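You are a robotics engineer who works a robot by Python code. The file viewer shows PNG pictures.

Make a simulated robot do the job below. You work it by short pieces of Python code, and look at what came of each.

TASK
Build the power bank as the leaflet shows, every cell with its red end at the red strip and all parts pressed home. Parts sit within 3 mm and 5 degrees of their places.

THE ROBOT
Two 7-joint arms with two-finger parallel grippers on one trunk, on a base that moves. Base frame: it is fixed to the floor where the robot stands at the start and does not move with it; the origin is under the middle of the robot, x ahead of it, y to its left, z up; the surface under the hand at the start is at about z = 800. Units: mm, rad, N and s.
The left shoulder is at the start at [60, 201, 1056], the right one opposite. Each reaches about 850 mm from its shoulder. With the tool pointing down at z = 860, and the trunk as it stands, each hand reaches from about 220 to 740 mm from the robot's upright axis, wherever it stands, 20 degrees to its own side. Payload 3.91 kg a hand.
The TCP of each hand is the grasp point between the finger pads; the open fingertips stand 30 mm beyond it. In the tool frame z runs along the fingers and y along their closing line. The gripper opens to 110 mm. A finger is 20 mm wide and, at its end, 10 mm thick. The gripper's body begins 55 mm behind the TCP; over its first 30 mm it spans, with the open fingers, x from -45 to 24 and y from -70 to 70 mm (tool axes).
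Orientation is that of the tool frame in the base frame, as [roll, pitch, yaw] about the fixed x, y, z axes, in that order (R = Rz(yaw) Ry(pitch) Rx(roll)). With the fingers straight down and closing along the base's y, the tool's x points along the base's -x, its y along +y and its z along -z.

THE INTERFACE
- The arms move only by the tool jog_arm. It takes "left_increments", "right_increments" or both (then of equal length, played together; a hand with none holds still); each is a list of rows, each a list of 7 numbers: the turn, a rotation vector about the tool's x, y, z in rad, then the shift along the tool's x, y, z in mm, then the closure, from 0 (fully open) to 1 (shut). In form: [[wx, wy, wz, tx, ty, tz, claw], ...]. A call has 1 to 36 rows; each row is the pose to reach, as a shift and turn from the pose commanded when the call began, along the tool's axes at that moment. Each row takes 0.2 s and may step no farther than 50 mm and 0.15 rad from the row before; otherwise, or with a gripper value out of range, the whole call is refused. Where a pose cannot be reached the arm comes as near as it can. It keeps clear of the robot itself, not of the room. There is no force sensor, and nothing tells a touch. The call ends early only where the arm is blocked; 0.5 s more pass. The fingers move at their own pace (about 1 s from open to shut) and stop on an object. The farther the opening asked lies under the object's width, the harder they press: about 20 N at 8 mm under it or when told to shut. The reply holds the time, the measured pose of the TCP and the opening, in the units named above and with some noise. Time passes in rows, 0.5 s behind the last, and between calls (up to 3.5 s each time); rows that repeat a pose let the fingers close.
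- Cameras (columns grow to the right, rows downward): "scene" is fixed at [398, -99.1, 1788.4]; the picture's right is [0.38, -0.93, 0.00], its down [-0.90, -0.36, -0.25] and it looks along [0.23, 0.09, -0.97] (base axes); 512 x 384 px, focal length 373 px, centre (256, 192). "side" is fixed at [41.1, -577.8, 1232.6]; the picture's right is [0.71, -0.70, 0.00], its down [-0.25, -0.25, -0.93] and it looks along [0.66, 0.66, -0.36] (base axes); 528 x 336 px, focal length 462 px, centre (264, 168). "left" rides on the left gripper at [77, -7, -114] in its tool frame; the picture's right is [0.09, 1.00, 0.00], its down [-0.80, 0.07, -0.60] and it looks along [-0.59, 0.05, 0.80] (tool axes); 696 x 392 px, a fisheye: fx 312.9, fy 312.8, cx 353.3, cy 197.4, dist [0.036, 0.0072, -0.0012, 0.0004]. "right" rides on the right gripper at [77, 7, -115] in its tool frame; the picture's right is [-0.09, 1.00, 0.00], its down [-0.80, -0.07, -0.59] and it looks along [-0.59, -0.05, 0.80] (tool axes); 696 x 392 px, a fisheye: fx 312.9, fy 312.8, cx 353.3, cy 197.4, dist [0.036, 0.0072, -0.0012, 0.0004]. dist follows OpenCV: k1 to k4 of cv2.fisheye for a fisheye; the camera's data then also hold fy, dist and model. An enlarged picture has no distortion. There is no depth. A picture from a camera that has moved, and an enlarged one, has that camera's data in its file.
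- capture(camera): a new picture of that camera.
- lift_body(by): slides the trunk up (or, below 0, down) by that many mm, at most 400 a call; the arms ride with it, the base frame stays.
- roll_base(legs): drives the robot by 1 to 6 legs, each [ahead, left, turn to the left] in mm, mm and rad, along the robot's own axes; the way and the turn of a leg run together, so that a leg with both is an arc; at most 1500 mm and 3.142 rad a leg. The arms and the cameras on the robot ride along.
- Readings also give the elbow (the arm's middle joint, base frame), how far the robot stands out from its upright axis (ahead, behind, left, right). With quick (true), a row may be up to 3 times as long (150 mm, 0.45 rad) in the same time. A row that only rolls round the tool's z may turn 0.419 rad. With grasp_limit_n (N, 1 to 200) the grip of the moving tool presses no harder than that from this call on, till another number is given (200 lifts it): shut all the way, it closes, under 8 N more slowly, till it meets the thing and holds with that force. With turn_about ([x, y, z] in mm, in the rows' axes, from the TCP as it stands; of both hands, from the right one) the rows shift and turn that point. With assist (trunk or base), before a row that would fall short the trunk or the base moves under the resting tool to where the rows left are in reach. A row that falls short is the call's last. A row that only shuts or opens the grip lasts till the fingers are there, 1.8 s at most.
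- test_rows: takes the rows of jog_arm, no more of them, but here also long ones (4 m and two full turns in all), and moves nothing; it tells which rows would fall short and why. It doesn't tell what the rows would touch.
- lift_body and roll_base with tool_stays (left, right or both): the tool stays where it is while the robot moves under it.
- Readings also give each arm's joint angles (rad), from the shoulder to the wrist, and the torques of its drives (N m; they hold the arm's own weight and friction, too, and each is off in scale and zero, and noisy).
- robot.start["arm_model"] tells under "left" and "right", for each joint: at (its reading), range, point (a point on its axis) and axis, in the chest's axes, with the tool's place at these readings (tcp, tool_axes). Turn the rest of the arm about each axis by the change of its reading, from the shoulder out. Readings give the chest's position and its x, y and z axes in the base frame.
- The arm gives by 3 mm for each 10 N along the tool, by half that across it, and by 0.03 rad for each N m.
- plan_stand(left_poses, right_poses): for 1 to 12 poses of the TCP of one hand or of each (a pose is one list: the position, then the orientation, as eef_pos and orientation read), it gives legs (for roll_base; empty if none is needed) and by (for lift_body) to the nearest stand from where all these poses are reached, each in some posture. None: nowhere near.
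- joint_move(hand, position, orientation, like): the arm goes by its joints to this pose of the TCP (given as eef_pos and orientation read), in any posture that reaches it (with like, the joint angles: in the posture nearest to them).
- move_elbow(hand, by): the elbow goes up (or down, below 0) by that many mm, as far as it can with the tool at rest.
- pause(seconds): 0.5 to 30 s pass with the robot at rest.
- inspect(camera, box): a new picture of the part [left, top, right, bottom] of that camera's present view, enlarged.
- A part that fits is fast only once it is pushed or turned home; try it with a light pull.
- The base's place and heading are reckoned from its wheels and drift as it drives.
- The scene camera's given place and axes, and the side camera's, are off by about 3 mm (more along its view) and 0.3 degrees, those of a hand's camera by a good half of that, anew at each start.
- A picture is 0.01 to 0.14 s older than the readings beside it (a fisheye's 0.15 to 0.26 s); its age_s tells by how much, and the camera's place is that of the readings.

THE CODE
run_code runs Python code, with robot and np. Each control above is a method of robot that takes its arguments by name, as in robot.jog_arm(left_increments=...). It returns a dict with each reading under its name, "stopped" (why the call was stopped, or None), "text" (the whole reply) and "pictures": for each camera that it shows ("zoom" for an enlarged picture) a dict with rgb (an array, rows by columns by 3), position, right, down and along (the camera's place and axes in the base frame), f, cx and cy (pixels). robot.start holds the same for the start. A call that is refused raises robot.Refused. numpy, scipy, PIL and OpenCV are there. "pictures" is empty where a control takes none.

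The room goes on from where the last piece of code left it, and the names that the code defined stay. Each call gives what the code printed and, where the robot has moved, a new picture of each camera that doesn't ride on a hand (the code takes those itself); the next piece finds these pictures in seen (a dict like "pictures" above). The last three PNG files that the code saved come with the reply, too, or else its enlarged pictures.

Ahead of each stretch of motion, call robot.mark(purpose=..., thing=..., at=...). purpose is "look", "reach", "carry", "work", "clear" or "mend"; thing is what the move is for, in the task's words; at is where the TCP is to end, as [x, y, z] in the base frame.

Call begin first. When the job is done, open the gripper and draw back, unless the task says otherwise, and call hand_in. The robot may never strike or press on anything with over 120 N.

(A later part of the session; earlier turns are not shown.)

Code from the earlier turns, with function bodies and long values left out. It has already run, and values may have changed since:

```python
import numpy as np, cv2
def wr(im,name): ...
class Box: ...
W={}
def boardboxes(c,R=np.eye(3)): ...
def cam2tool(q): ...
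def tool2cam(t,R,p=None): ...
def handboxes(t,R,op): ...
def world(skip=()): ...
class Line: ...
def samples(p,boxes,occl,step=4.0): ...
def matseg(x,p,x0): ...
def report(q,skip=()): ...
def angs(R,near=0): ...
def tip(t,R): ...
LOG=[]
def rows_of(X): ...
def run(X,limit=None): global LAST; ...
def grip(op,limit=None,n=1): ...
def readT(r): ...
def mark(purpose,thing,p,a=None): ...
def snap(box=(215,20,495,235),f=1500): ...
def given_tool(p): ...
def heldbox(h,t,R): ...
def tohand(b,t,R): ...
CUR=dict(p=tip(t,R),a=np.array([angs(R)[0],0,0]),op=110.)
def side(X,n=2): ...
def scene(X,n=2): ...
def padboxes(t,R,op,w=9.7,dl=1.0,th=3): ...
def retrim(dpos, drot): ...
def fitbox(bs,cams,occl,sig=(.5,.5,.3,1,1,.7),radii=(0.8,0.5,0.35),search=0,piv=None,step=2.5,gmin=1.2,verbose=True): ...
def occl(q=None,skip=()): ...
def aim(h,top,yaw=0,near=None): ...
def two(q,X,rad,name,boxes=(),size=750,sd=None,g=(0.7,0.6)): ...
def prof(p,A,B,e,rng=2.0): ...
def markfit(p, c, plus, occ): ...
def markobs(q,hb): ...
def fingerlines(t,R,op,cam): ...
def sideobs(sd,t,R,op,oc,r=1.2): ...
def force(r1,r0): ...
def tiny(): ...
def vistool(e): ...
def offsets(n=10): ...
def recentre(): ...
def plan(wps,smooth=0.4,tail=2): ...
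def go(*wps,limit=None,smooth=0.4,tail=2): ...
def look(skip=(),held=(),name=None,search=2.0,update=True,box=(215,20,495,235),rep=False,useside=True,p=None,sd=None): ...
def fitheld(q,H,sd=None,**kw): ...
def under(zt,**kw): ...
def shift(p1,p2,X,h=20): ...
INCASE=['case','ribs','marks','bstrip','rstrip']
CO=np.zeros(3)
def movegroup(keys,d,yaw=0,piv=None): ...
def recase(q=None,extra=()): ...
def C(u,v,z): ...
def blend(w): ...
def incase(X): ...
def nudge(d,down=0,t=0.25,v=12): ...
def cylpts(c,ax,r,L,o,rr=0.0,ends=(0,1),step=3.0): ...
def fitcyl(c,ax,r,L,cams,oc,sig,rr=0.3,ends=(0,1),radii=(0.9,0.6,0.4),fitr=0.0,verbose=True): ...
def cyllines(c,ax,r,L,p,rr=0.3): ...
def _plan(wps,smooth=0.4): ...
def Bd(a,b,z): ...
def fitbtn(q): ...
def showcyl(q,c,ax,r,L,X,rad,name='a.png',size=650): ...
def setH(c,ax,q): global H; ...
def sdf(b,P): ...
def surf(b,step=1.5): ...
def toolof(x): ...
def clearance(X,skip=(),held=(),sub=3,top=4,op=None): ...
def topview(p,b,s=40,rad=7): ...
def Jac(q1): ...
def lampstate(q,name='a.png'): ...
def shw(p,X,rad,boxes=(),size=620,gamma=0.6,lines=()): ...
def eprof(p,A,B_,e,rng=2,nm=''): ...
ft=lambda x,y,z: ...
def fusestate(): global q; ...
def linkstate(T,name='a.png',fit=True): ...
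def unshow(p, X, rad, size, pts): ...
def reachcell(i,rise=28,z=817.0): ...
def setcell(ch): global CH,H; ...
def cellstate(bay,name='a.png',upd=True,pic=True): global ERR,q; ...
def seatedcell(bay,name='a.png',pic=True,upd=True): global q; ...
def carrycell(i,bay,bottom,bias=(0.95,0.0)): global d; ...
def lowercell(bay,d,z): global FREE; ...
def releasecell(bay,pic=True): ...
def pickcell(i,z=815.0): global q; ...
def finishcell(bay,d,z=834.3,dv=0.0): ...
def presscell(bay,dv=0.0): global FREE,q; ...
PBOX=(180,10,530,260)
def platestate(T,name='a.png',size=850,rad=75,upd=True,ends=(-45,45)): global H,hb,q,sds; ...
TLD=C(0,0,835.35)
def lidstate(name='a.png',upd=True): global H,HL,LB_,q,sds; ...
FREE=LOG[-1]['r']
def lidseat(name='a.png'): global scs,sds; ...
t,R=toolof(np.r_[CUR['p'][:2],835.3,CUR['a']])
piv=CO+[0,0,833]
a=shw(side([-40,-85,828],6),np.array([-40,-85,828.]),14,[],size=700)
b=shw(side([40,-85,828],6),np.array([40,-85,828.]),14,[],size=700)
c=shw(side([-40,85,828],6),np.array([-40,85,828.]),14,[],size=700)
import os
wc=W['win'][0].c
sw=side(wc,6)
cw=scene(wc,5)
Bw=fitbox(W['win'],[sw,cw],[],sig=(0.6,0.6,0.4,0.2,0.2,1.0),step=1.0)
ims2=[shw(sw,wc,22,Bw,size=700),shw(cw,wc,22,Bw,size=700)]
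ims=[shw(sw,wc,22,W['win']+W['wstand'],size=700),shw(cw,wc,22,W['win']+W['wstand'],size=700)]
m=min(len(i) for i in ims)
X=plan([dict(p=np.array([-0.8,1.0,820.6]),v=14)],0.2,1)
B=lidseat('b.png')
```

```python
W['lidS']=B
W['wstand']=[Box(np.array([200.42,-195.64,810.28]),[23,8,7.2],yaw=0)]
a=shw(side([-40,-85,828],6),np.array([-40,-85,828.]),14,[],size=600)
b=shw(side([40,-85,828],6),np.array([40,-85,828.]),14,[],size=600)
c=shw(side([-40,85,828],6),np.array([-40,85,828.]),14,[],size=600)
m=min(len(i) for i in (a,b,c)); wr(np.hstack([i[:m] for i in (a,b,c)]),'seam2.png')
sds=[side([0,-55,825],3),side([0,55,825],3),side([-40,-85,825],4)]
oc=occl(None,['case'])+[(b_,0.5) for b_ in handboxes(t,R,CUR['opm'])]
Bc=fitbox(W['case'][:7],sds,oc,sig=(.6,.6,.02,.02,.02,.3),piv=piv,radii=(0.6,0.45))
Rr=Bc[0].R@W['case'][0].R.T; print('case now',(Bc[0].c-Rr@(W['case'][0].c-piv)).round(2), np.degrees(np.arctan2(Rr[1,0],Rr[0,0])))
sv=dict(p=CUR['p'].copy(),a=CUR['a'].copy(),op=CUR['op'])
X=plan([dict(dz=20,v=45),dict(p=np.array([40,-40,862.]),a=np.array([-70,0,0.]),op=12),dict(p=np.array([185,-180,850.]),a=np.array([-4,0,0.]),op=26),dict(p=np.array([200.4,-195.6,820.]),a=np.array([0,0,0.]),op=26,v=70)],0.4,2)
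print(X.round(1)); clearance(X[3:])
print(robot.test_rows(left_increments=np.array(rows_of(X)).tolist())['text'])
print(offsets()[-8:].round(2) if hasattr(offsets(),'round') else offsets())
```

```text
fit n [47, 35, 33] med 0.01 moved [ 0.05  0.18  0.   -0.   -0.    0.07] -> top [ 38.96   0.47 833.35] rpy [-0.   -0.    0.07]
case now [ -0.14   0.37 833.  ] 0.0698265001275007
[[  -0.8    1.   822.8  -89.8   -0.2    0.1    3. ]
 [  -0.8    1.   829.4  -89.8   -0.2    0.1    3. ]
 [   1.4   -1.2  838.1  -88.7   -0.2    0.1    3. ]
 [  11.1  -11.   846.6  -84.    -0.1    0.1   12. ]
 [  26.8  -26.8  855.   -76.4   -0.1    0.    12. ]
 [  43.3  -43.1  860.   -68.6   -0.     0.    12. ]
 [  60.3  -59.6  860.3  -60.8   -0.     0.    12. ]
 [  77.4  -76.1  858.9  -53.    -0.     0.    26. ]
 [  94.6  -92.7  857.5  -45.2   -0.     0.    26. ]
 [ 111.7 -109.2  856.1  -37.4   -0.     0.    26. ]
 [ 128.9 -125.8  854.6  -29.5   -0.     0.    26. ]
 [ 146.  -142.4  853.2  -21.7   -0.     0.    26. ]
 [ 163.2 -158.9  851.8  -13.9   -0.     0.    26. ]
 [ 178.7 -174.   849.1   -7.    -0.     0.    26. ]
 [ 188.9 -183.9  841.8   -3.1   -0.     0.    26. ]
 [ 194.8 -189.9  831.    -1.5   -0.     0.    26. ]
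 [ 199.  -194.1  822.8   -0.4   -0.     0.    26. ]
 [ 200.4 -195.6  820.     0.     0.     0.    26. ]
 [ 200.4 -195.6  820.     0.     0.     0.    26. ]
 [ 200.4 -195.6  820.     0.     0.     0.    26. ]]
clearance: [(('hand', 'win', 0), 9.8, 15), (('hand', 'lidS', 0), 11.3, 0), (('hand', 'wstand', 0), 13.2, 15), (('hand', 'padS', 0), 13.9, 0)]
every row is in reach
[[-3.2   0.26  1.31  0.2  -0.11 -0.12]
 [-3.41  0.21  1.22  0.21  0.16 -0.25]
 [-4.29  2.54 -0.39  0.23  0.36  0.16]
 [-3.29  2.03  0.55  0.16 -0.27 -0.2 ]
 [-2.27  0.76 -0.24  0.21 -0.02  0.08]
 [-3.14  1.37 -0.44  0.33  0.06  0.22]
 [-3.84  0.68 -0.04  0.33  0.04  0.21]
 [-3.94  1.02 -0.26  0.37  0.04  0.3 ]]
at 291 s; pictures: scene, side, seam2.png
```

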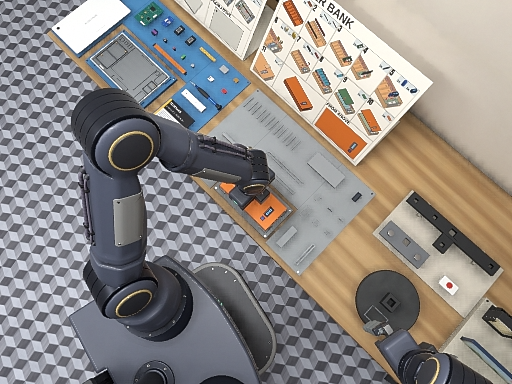

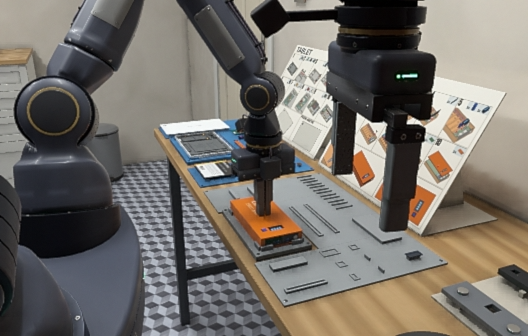

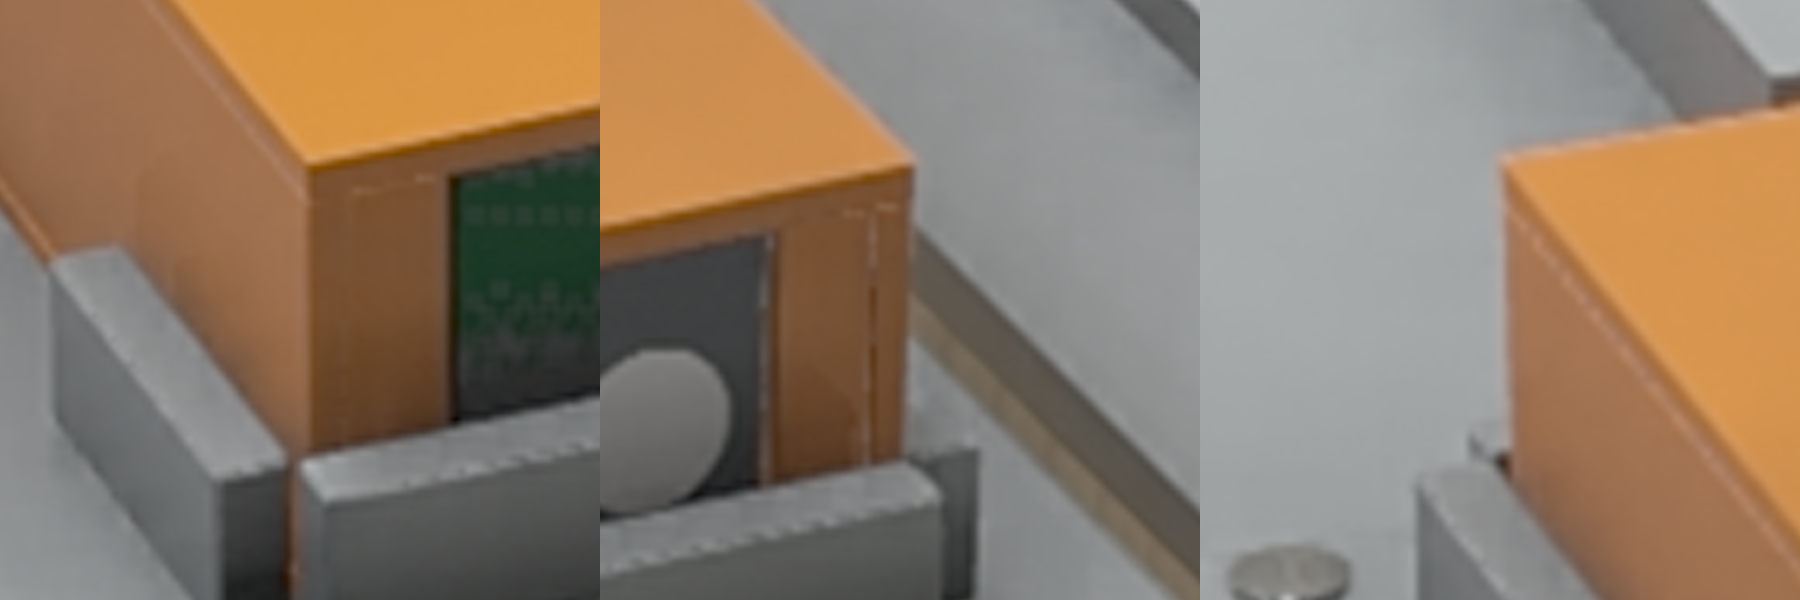

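```python
recentre(); print(CUR)
mark('reach','window',np.array([200.4,-195.6,809.8]),np.array([0,0,0.]))
X=plan([dict(dz=27,v=55),dict(p=np.array([40,-40,864.]),a=np.array([-70,0,0.]),op=26),dict(p=np.array([185,-180,850.]),a=np.array([-4,0,0.]),op=26),dict(p=np.array([200.4,-195.6,819.]),a=np.array([0,0,0.]),op=26,v=70)],0.4,2)
X[:3,6]=3
print(X[:6].round(1))
run(X,limit=10)
q=look(box=PBOX,name='a.png')
print(q['tool'],q['sd'],CUR)
```

```text
{'p': array([ -0.13,   1.11, 820.71]), 'a': array([-89.95,  -0.17,  -0.13]), 'op': 3.0, 'opm': 2.5}
[[ -0.1   1.1 823.5 -90.   -0.2  -0.1   3. ]
 [ -0.1   1.1 831.6 -90.   -0.2  -0.1   3. ]
 [  1.1  -0.1 842.2 -89.4  -0.2  -0.1   3. ]
 [  9.3  -8.5 850.9 -85.3  -0.1  -0.1   3. ]
 [ 24.3 -23.9 857.6 -77.8  -0.1  -0.1  26. ]
 [ 40.7 -40.5 862.  -69.8  -0.   -0.   26. ]]
20 rows, t=295.5 stopped: None | aim [ 200.4 -195.6  819. ] [0. 0. 0.] | read [ 202.37 -198.26  820.1 ] [-0.12  0.03  0.11] open 26.5 chest z 1054.5 torq [-6.4, -21.28, 0.27, -6.24, 0.0, -0.05, -0.01]
edges 82 med 0.05 | side dz -0.15 per line [(0, -0.35), (1, -0.15), (2, -0.4), (3, 0.55)]
SEEN tip [ 201.23 -197.46  819.3 ] ang [-0.16 -0.11  0.06] | minus aim [ 0.83 -1.86  0.3 ] [-0.16 -0.11  0.06] | minus cmd [-1.74  0.06 -0.35]
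(array([ 201.26, -197.51,  849.3 ]), array([[-1.,  0., -0.],
       [ 0.,  1.,  0.],
       [ 0.,  0., -1.]])) {'position': array([-300.56, -739.78, 1235.3 ]), 'right': array([ 0.93, -0.38, -0.  ]), 'down': array([-0.13, -0.33, -0.93]), 'along': array([ 0.35,  0.87, -0.36]), 'f': 2769.5, 'cx': -642.0, 'cy': -330.0, 'age_s': 0.11, 'rgb': array([[[131.5, 135. , 135. ],
        [131. , 135.5, 136. ],
        [132. , 136. , 137. ],
        ...,
        [109.5,  94.5,  80.5],
        [110. ,  95.5,  81. ],
        [110.5,  96. ,  81.5]],

       [[131. , 135. , 134.5],
        [131. , 135. , 135.5],
        [131. , 134.5, 135.5],
        ...,
        [110.5,  96. ,  81.5],
        [110. ,  96.5,  82. ],
        [110. ,  96. ,  81.5]],

       [[132.5, 136. , 136. ],
        [132. , 135. , 136.5],
        [131. , 134.5, 136. ],
        ...,
        [110. ,  95.5,  81.5],
        [109.5,  95.5,  81.5],
        [110.5,  96.5,  83. ]],

       ...,

       [[108.5, 112. , 113.5],
        [110.5, 114. , 115. ],
        [110. , 114. , 115. ],
        ...,
        [ 94. ,  73. ,  48.5],
        [ 94. ,  73. ,  48.5],
        [ 94.5,  73.5,  49. ]],

       [[108. , 112. , 113. ],
        [109. , 113. , 114. ],
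        [111. , 115. , 116. ],
        ...,
        [ 94. ,  73. ,  48. ],
        [ 95.5,  74.5,  49.5],
        [ 94. ,  73.5,  48.5]],

       [[107.5, 111. , 113. ],
        [109.5, 113. , 114. ],
        [110. , 113.5, 114.5],
        ...,
        [ 94. ,  72.5,  47.5],
        [ 94. ,  73. ,  48. ],
        [ 95. ,  73.5,  49. ]]], dtype=float32)} {'p': array([ 201.23, -197.46,  819.3 ]), 'a': array([-0.16, -0.11,  0.06]), 'op': 26.0, 'opm': 26.5}
at 296 s; pictures: scene, side, a.png
```

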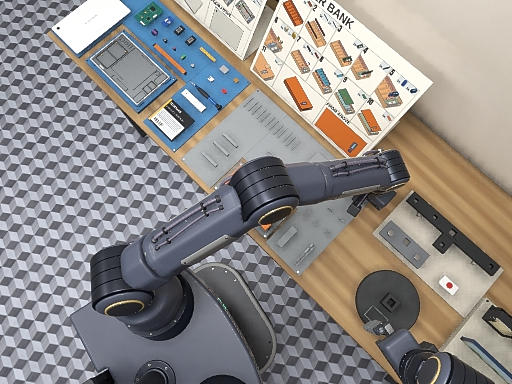

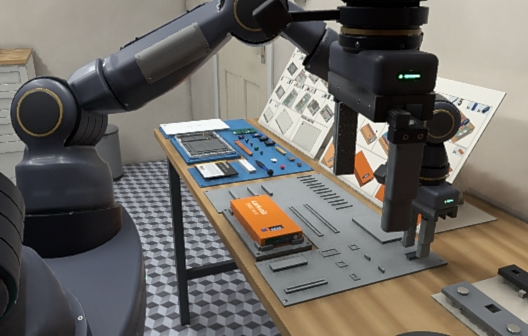

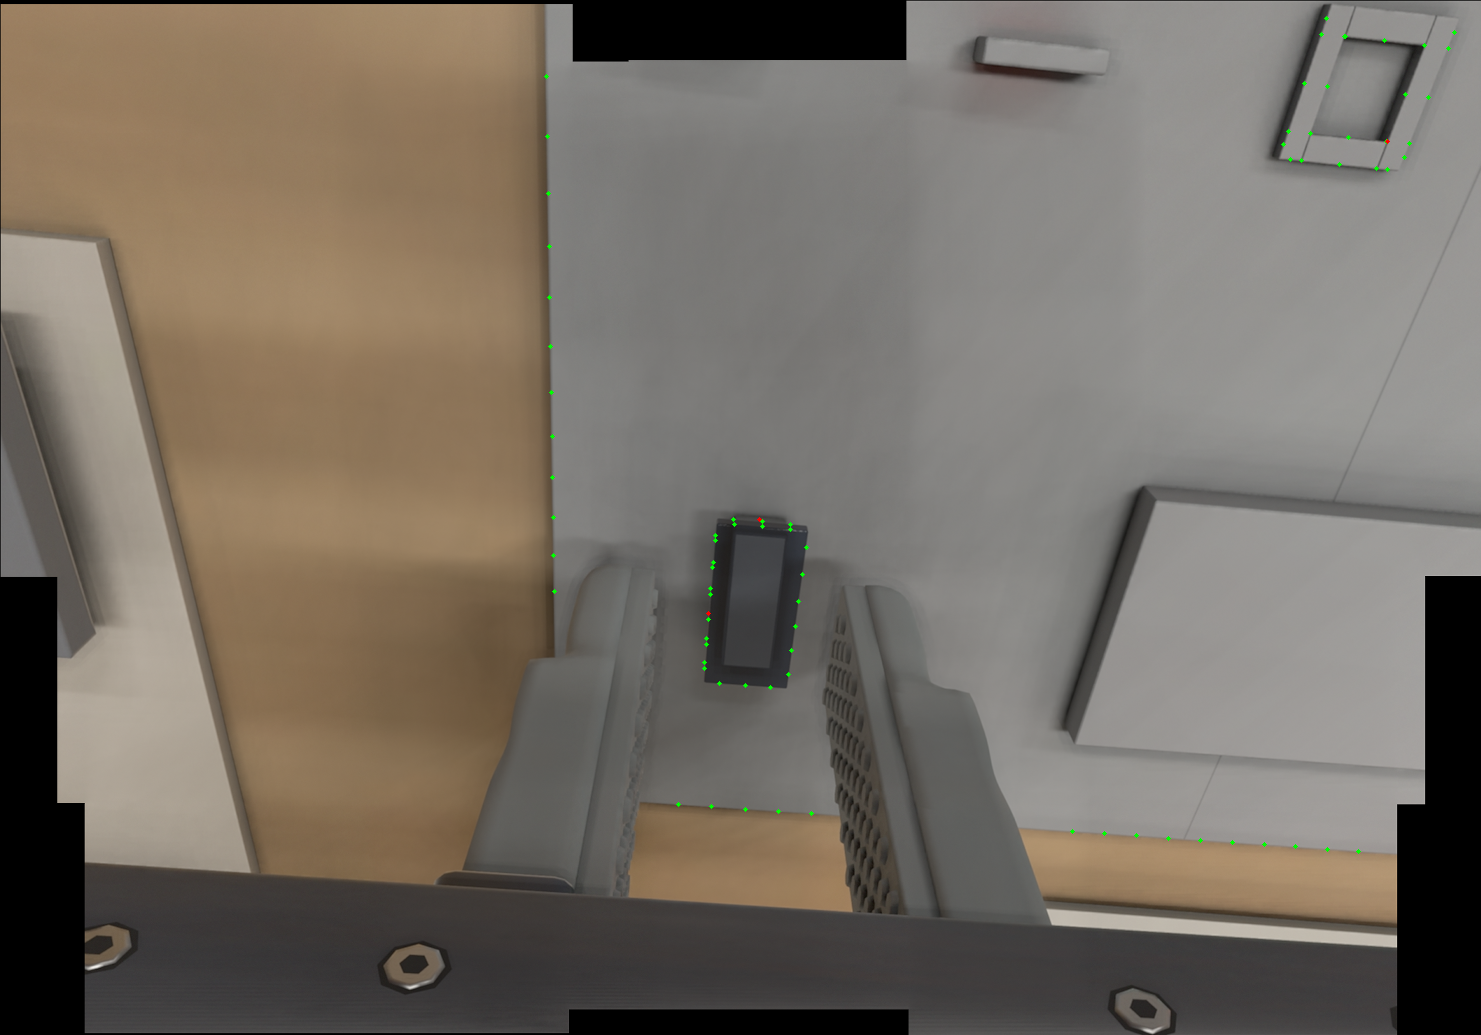

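```python
go(dict(p=np.array([200.5,-195.7,814.5]),a=np.array([0,0,0.]),op=21,v=25),dict(p=np.array([200.5,-195.7,810.0]),v=15),smooth=0.2,tail=2)
q=look(box=PBOX,name='a.png')
two(q,W['win'][0].c,22,'b.png',W['win'],700)
```

```text
6 rows, t=296.8 stopped: None | aim [ 200.5 -195.7  810. ] [0. 0. 0.] | read [ 200.79 -195.83  811.5 ] [-0.12 -0.03  0.17] open 21.3 chest z 1054.5 torq [-6.13, -20.4, 0.37, -6.49, 0.1, 0.06, -0.01]
edges 78 med 0.04 | side dz 0.10 per line [(0, 0.05), (1, 0.05), (2, 0.3), (3, 0.4)]
SEEN tip [ 200.25 -193.99  810.06] ang [-0.17 -0.16  0.07] | minus aim [-0.25  1.71  0.06] [-0.17 -0.16  0.07] | minus cmd [-2.01  1.8  -0.28]
at 297 s; pictures: scene, side, a.png, b.png
```

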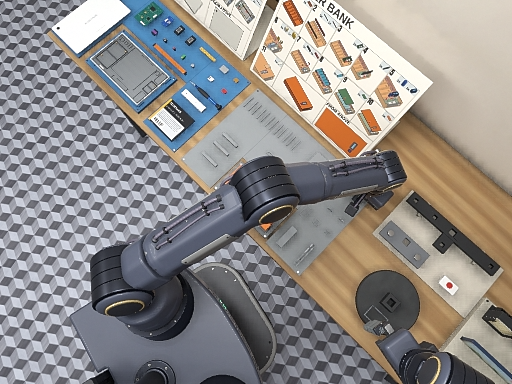

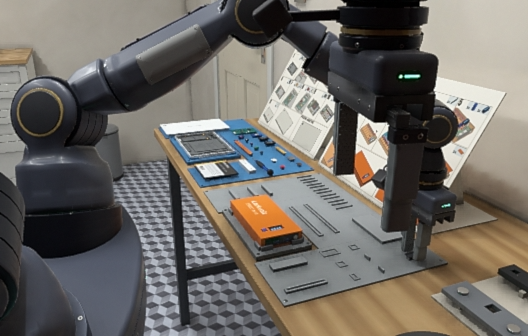

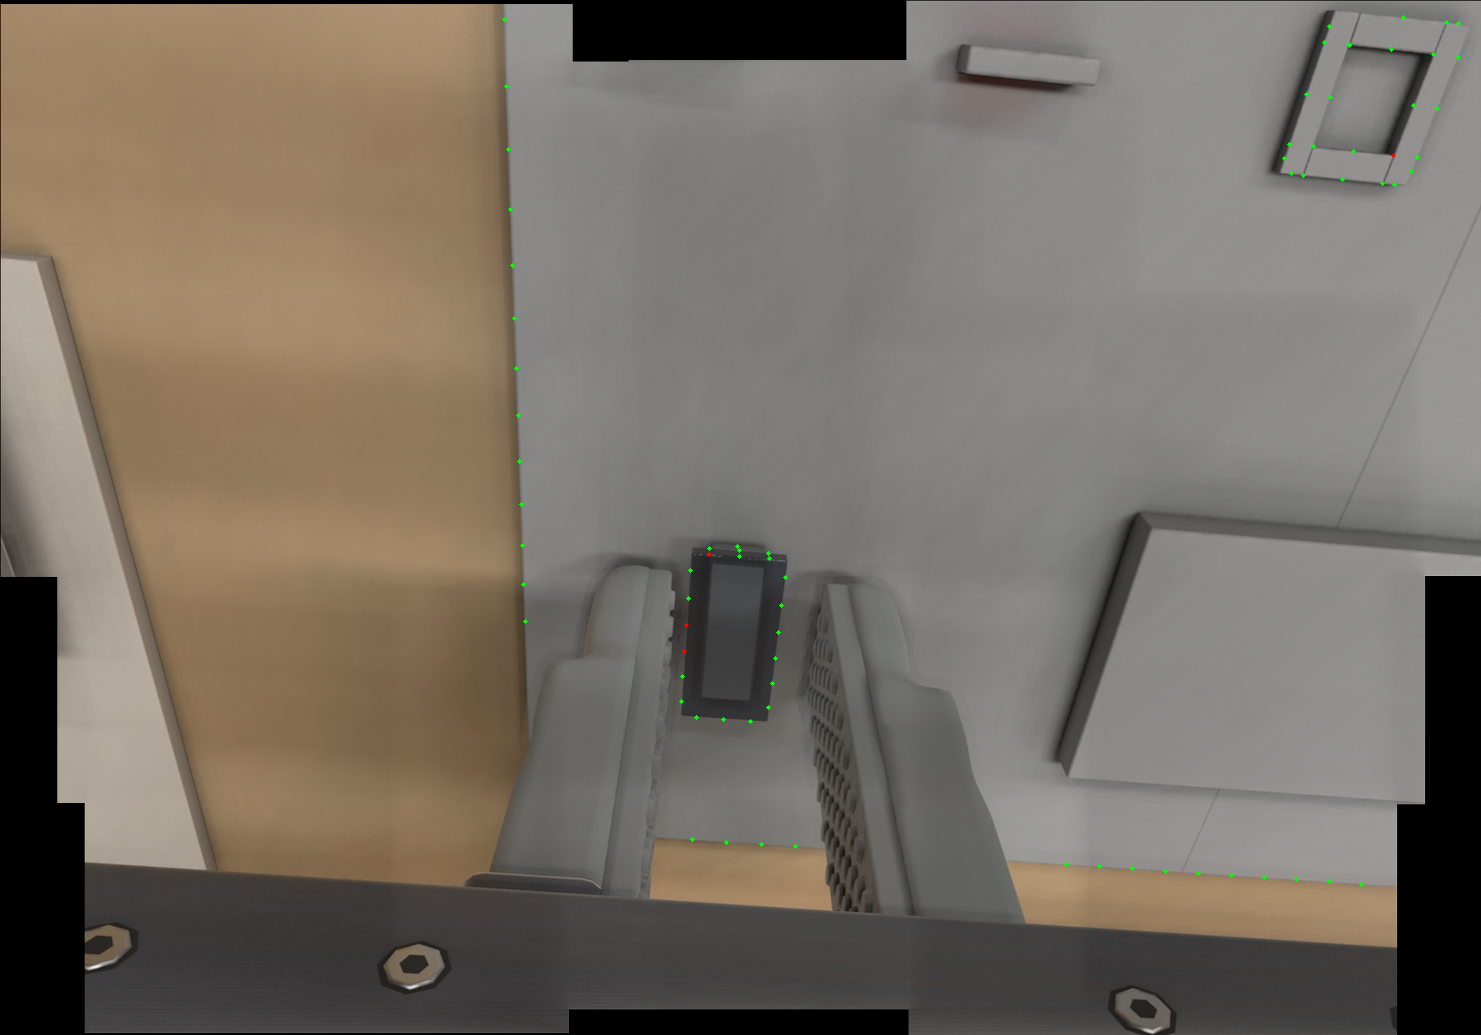

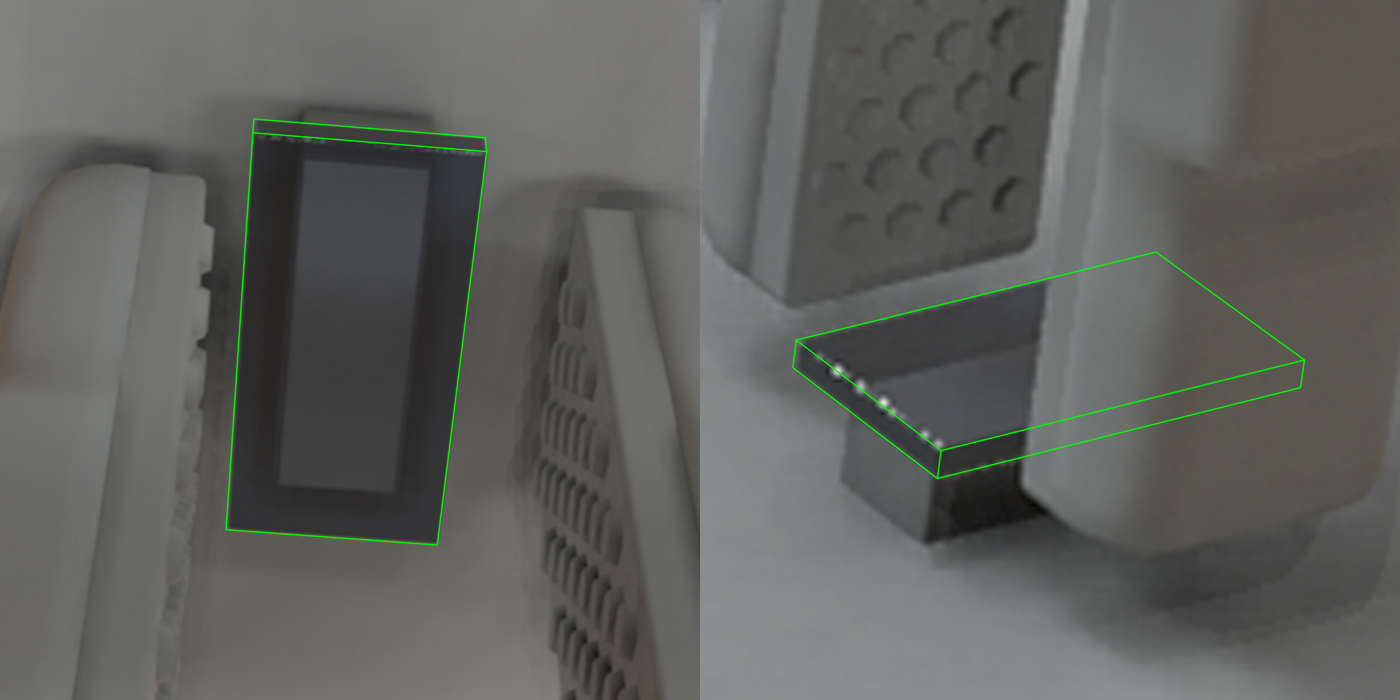

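```python
grip(0,limit=10)
q=look(skip=['win'],box=PBOX)
Bw=fitbox([Box(np.array([200.42,CUR['p'][1],812.28]),[28,14,2],yaw=0)],[q,side(W['win'][0].c,6)],occl(q,['win']),sig=(0.6,0.6,0.4,1,1,1.0),step=1.0)
two(q,Bw[0].c,22,'b.png',Bw,700)
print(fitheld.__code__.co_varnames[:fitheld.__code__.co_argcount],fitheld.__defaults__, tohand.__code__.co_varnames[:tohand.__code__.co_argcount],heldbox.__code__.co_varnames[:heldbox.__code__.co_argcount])
```

```text
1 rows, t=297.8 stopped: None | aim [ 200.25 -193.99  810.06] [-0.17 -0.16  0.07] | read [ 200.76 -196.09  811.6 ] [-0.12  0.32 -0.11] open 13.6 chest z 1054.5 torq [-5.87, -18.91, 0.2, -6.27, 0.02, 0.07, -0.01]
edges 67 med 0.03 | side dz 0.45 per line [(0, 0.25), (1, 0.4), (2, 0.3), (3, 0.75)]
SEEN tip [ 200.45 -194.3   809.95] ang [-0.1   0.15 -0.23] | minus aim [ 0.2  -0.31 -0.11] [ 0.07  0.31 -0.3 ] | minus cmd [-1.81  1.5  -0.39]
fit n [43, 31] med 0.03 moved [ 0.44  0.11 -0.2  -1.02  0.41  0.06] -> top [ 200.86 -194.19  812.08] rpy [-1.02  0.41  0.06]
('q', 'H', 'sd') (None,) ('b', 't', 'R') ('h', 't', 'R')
at 298 s; pictures: scene, side, a.png, b.png
```

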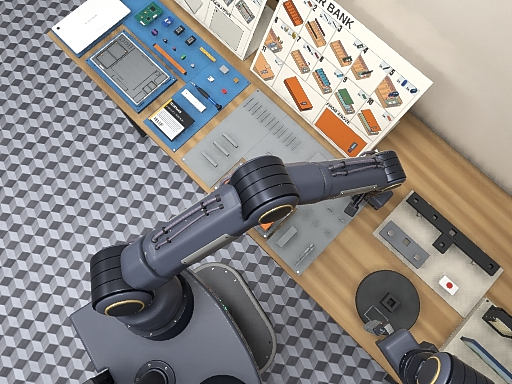

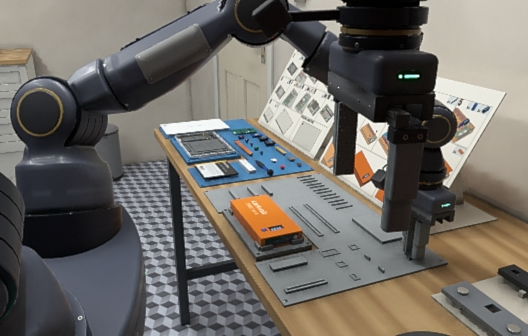

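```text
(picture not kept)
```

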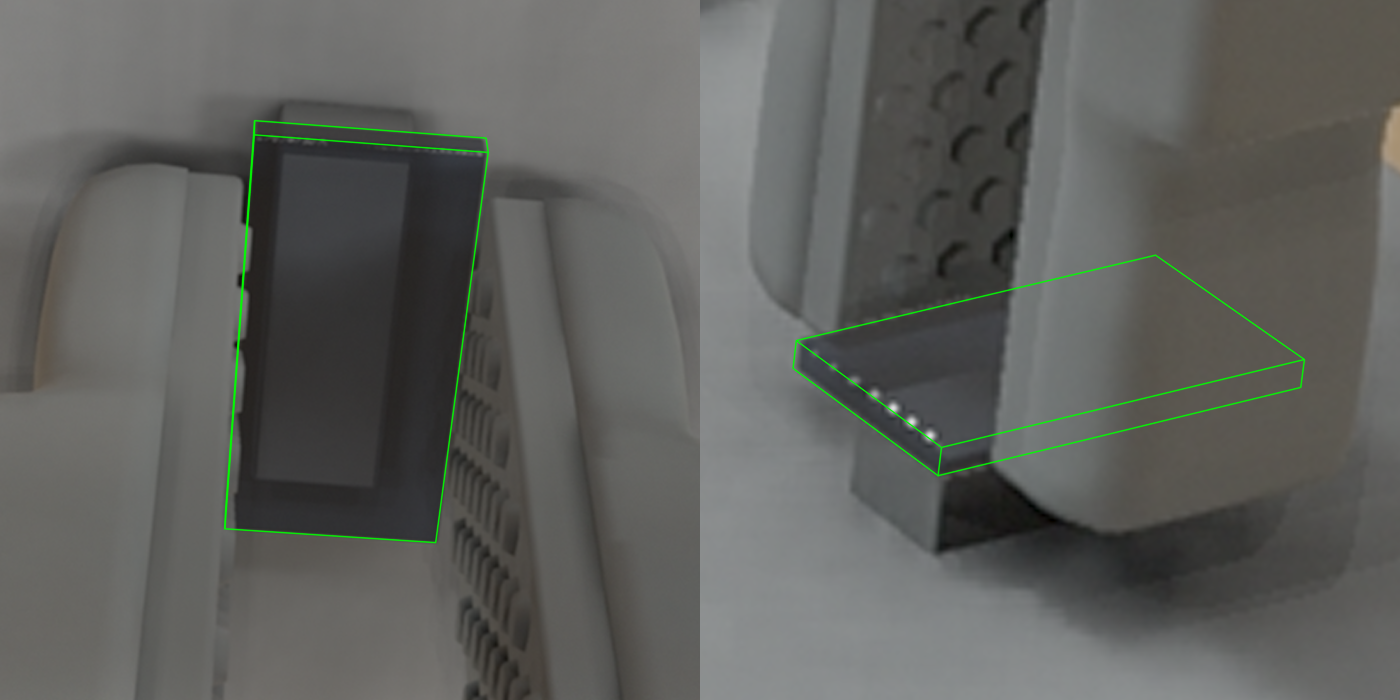

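```python
Bw=fitbox([Box(np.array([200.42,-194.2,812.28]),[28,14,2],yaw=0)],[q,side(W['win'][0].c,6)],occl(q,['win']),sig=(0.6,0.6,0.03,0.05,0.05,1.0),step=1.0)
H=tohand(Bw[0],*q['tool']); print(H.c if hasattr(H,'c') else H)
sds=[side(TLD+[0,dv,-3],n=3) for dv in (-58,50)]+[side(TLD+[-8,-58,0],n=6)]
B=fitbox(W['lidS'],sds,occl(None,['lidS']),sig=(0.6,0.6,0.1,0.05,0.05,0.4),step=3)
print([b.c.round(2) for b in B])
scs=[scene(TLD+[0,-60,0],n=2)]
ims=[shw(p_,B[1].c+[-8,0,0],45,B,size=800) for p_ in (sds[0],scs[0])]
m=min(len(i) for i in ims); wr(np.hstack([i[:m] for i in ims]),'b.png')
```

```text
fit n [40, 30] med 0.06 moved [ 0.33  0.05 -0.01 -0.01  0.03  0.44] -> top [ 200.75 -194.15  812.27] rpy [-0.01  0.03  0.44]
[-0.31  0.14 27.69]
fit n [111, 99, 114] med 0.02 moved [ 0.15  0.22  0.12  0.04 -0.01 -0.02] -> top [  0.38   0.03 835.41] rpy [  0.02   0.01 -89.95]
[array([  0.38,   0.03, 835.41]), array([  0.44, -58.08, 835.4 ]), array([-22.59, -58.11, 835.4 ])]
at 298 s; pictures: b.png
```

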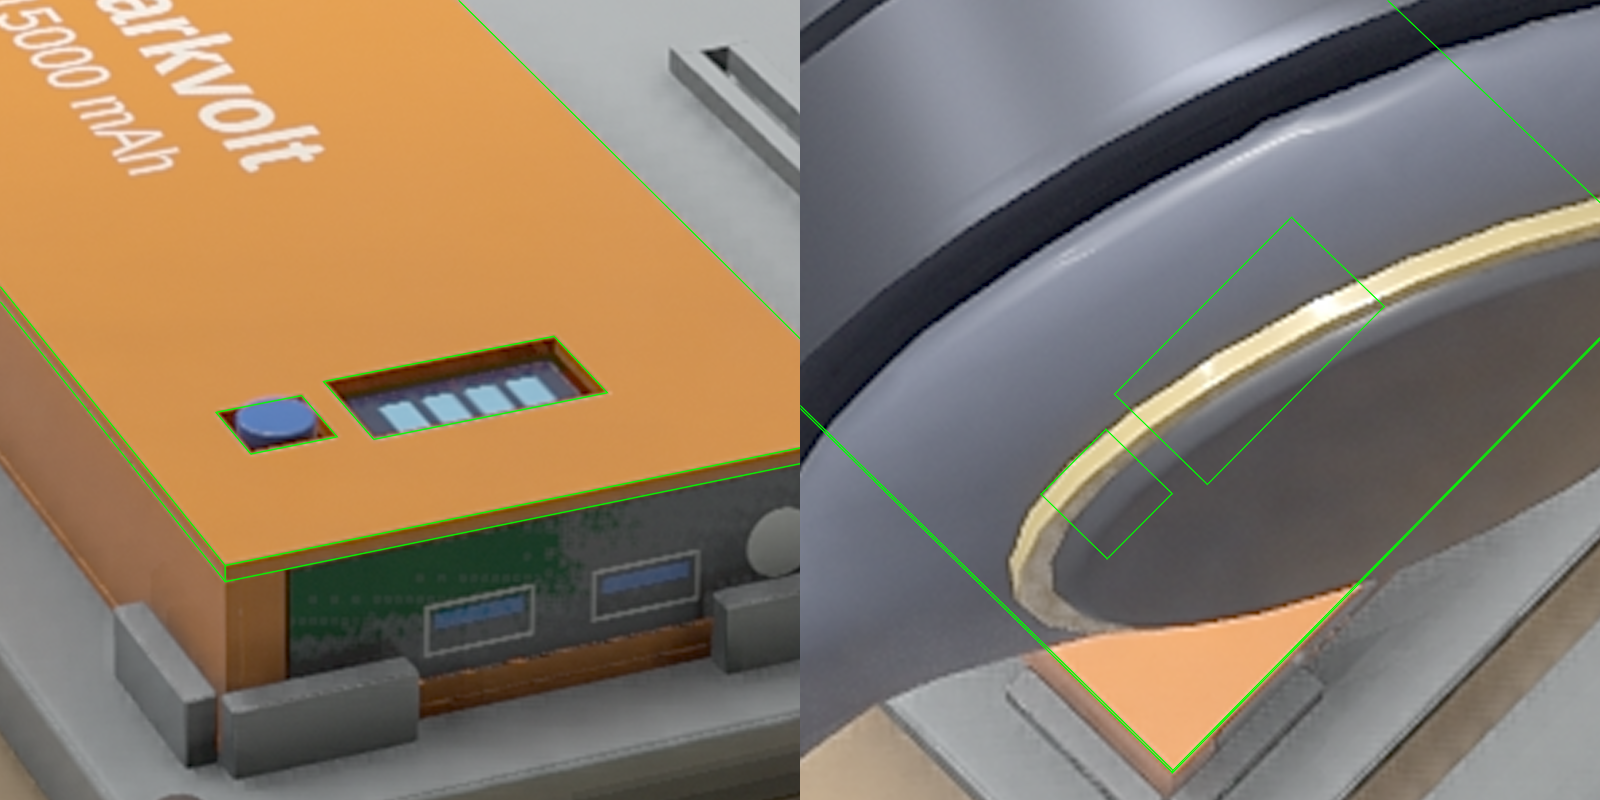

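```python
d_=np.array([0.33,-0.07,0])-CO; d_[2]=0
movegroup([k for k in INCASE if k in W and k!='lidS'],d_,0.05,CO.copy()); CO[:]+=d_
W['lidS']=B
movegroup(['lidS'],np.array([0.33,-0.07,835.36])-B[0].c,0.0,CO.copy())
print([b.c.round(2) for b in W['lidS']])
WIN0=W.pop('win')
TW=W['lidS'][1].c.copy()
p_,a_=aim(H,TW+[0,0,2.9],0.05,0); print(p_,a_)
recentre(); print(CUR)
mark('carry','window',p_,a_)
X=plan([dict(dz=22,v=45),dict(p=np.array([170,-174,856.])),dict(p=np.array([18,-70,855.]),a=a_),dict(p=p_+[1.5,-1.5,5.5],v=50)],0.4,2)
print(X.round(1)); clearance(X[2:],held=[H],op=14)
print(robot.test_rows(left_increments=np.array(rows_of(X)).tolist())['text'])
```

```text
[array([  0.33,  -0.07, 835.36]), array([  0.38, -58.18, 835.36]), array([-22.65, -58.21, 835.35])]
[  0.08 -58.33 835.94] [-0.49  0.14 -0.26]
{'p': array([ 199.05, -194.6 ,  810.07]), 'a': array([0.16, 0.21, 0.02]), 'op': 0.0, 'opm': 13.6}
[[ 199.1 -194.6  812.3    0.2    0.2    0.     0. ]
 [ 199.1 -194.6  818.9    0.2    0.2    0.     0. ]
 [ 197.3 -193.4  828.5    0.2    0.2    0.     0. ]
 [ 184.5 -184.3  842.6    0.2    0.2    0.     0. ]
 [ 158.5 -166.2  853.6    0.1    0.2   -0.     0. ]
 [ 128.4 -145.5  855.7   -0.     0.2   -0.1    0. ]
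 [  97.7 -124.5  855.5   -0.2    0.2   -0.1    0. ]
 [  66.9 -103.5  855.3   -0.3    0.2   -0.2    0. ]
 [  37.3  -83.2  854.9   -0.4    0.1   -0.2    0. ]
 [  17.4  -69.8  852.2   -0.5    0.1   -0.3    0. ]
 [   8.4  -64.1  847.1   -0.5    0.1   -0.3    0. ]
 [   3.3  -60.9  842.9   -0.5    0.1   -0.3    0. ]
 [   1.6  -59.8  841.4   -0.5    0.1   -0.3    0. ]
 [   1.6  -59.8  841.4   -0.5    0.1   -0.3    0. ]
 [   1.6  -59.8  841.4   -0.5    0.1   -0.3    0. ]]
clearance: [(('hand', 'lidS', 0), 6.0, 10), (('hand', 'lidS', 1), 6.0, 10), (('held', 'lidS', 1), 6.4, 10), (('held', 'lidS', 0), 6.4, 10)]
every row is in reach
at 298 s; pictures: scene, side
```

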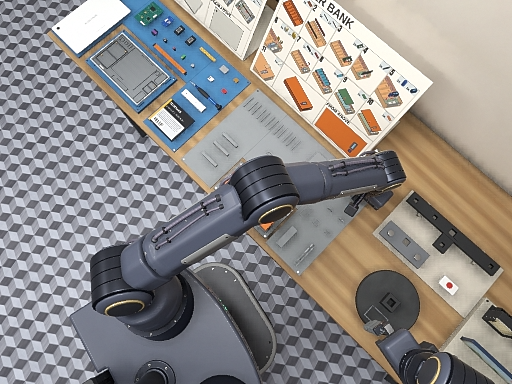

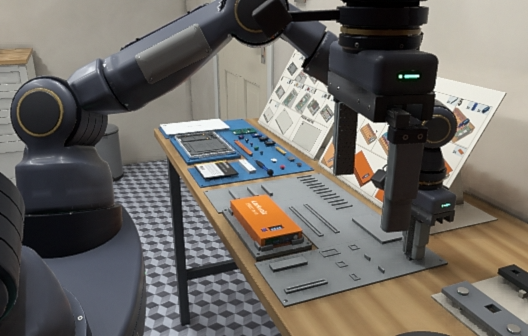

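```python
a_=np.array([-0.1,0.1,-0.1])
X=plan([dict(dz=22,v=45),dict(p=np.array([170,-174,856.])),dict(p=np.array([18,-70,855.]),a=a_),dict(p=p_+[1.5,-1.5,5.5],v=50)],0.4,2)
run(X)
q=look(held=[H],box=PBOX,name='a.png')
hb=heldbox(H,*q['tool']); print(hb.c)
two(q,(hb.c+TW)/2,26,'b.png',[hb]+W['lidS'][1:],800)
```

```text
15 rows, t=300.9 stopped: None | aim [  1.58 -59.83 841.44] [-0.1  0.1 -0.1] | read [  4.25 -62.09 841.7 ] [-0.12  0.32 -0.11] open 13.5 chest z 1055.3 torq [-4.1, -11.33, 0.62, -4.21, 0.07, 0.11, -0.02]
edges 143 med 0.06 | side dz 0.55 per line [(2, -1.55), (3, 0.7)]
SEEN tip [  1.58 -59.53 840.91] ang [-0.16  0.34 -0.27] | minus aim [-0.01  0.3  -0.53] [-0.06  0.24 -0.17] | minus cmd [-3.63  0.78 -0.35]
[  1.88 -59.37 843.22]
at 301 s; pictures: scene, side, a.png, b.png
```

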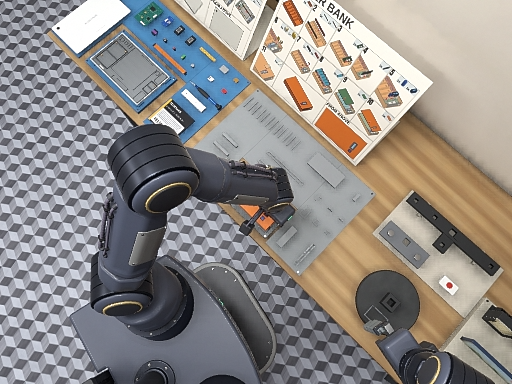

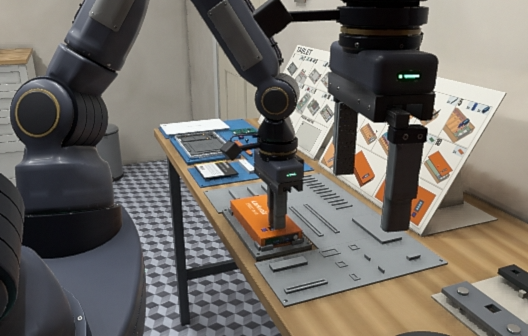

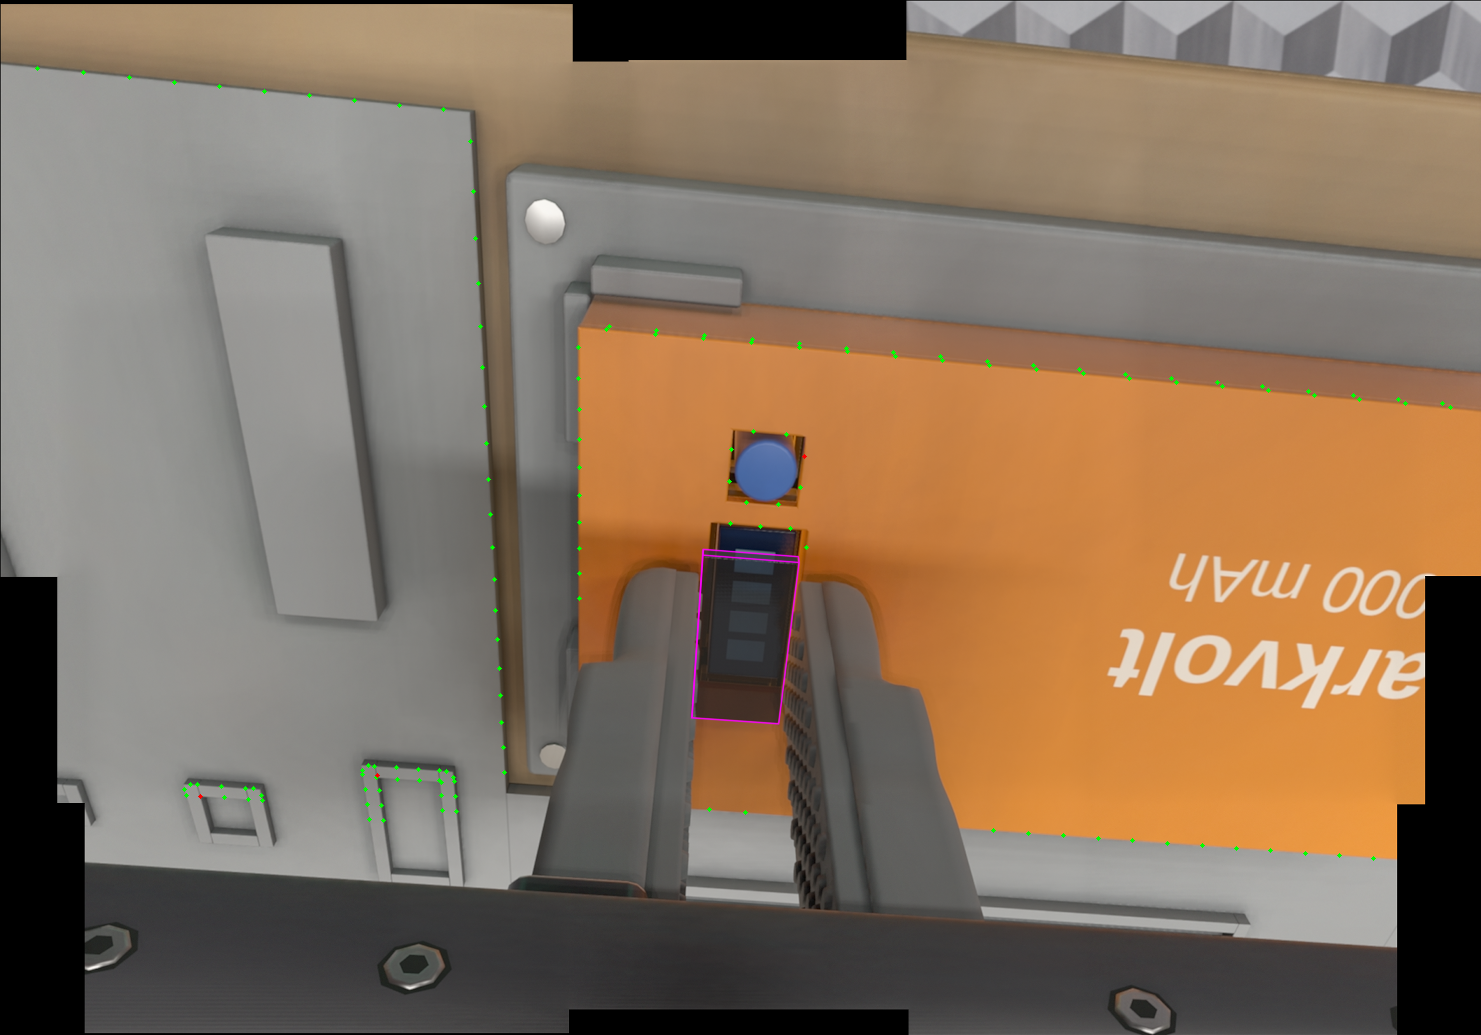

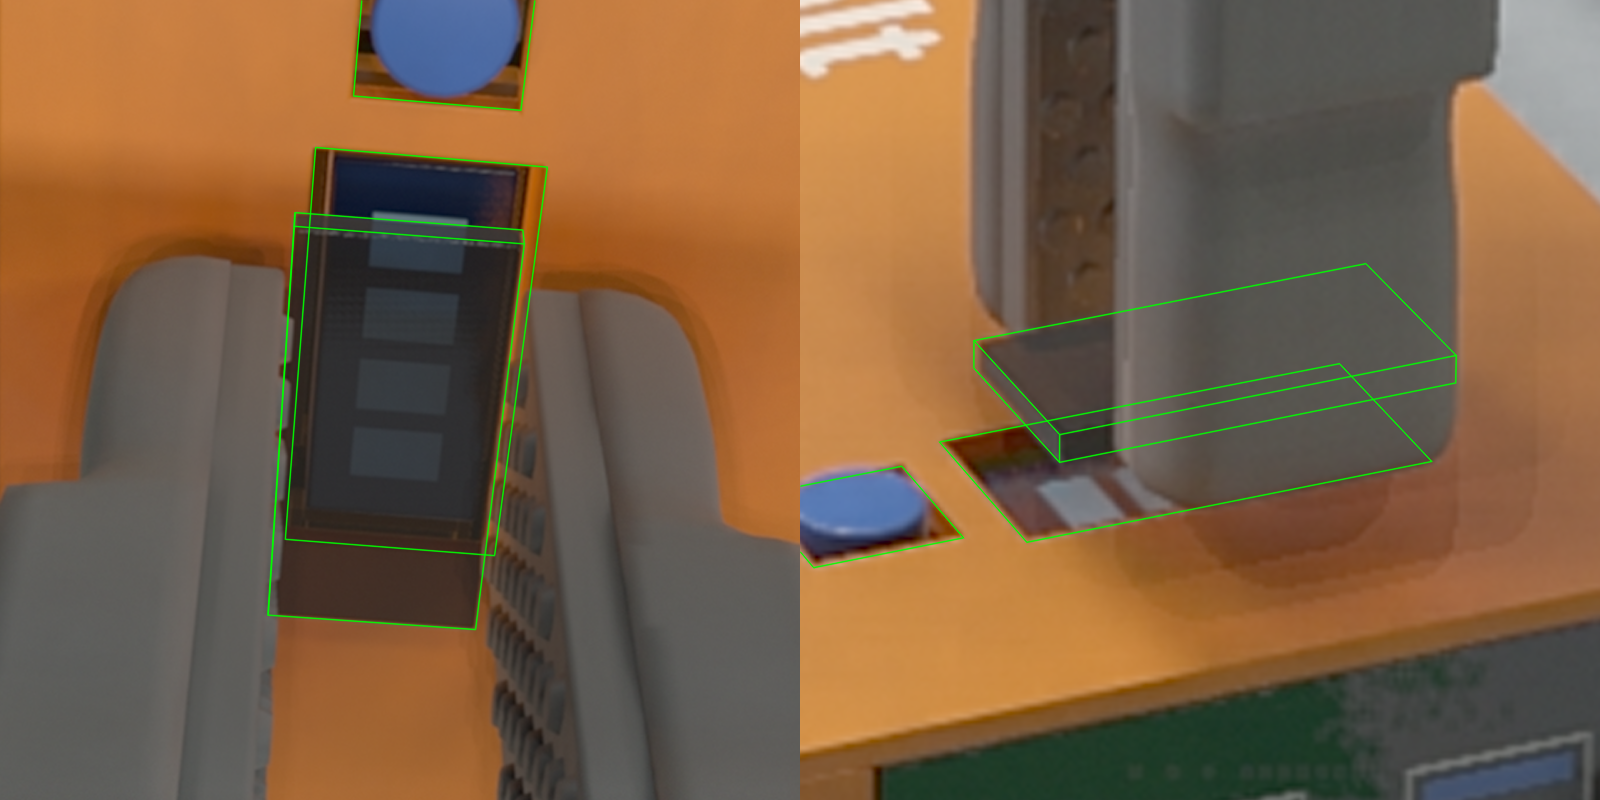

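```python
def winfit(q,hb,name='b.png',sig=(0.4,0.3,0.3,0.3,0.3,0.6),rad=20):
    global sdw
    sdw=side(hb.c+[-5,0,-2],6)
    Bw=fitbox([hb],[q,sdw],occl(q,['lidS']),sig=sig,step=0.7,radii=(0.5,0.35))
    d=Bw[0].c-TW; print('window minus hole',d.round(2))
    ims=[shw(q,(Bw[0].c+TW)/2,rad,Bw+W['lidS'][1:2],size=800),shw(sdw,(Bw[0].c+TW)/2+[-6,0,0],rad*0.7,Bw+W['lidS'][1:2],size=800)]
    m=min(len(i) for i in ims); wr(np.hstack([i[:m] for i in ims]),name)
    return Bw[0]
q=look(held=[H],box=PBOX,rep=True)
hb=heldbox(H,*q['tool'])
w=winfit(q,hb)
print(tohand(w,*q['tool']).c)
# the lid as the hand camera and the side camera see it
B=fitbox(W['lidS'],[q,side(TLD+[0,-58,-3],n=3),side(TLD+[0,50,-3],n=3)],occl(q,['lidS'])+[(w,0.4)],sig=(0.6,0.6,0.1,0.05,0.05,0.4),step=2)
print([b.c.round(2) for b in B])
```

```text
edges 141 med 0.06 | side dz 0.55 per line [(2, -1.55), (3, 0.7)]
SEEN tip [  1.58 -59.53 840.91] ang [-0.16  0.35 -0.27] | minus aim [ 0.  0. -0.] [-0.  0. -0.] | minus cmd [-3.63  0.79 -0.35]
mat(29) [-0.02  0.08]; case(19) [-0.06 -0.  ]; nests(38) [ 0.01 -0.03]; lidS(55) [ 0.05 -0.09]
fit n [60, 40] med 0.04 moved [ 0.16 -0.09 -0.23 -0.08  0.43 -0.41] -> top [  2.03 -59.46 842.99] rpy [-0.29  0.41 -0.03]
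window minus hole [ 1.65 -1.28  7.63]
[-0.47  0.05 27.92]
fit n [114, 122, 90] med 0.03 moved [-0.02 -0.06  0.12 -0.02  0.07  0.01] -> top [  0.31  -0.13 835.48] rpy [ -0.06  -0.01 -89.94]
[array([  0.31,  -0.13, 835.48]), array([  0.37, -58.24, 835.5 ]), array([-22.66, -58.28, 835.52])]
at 301 s; pictures: a.png, b.png
```

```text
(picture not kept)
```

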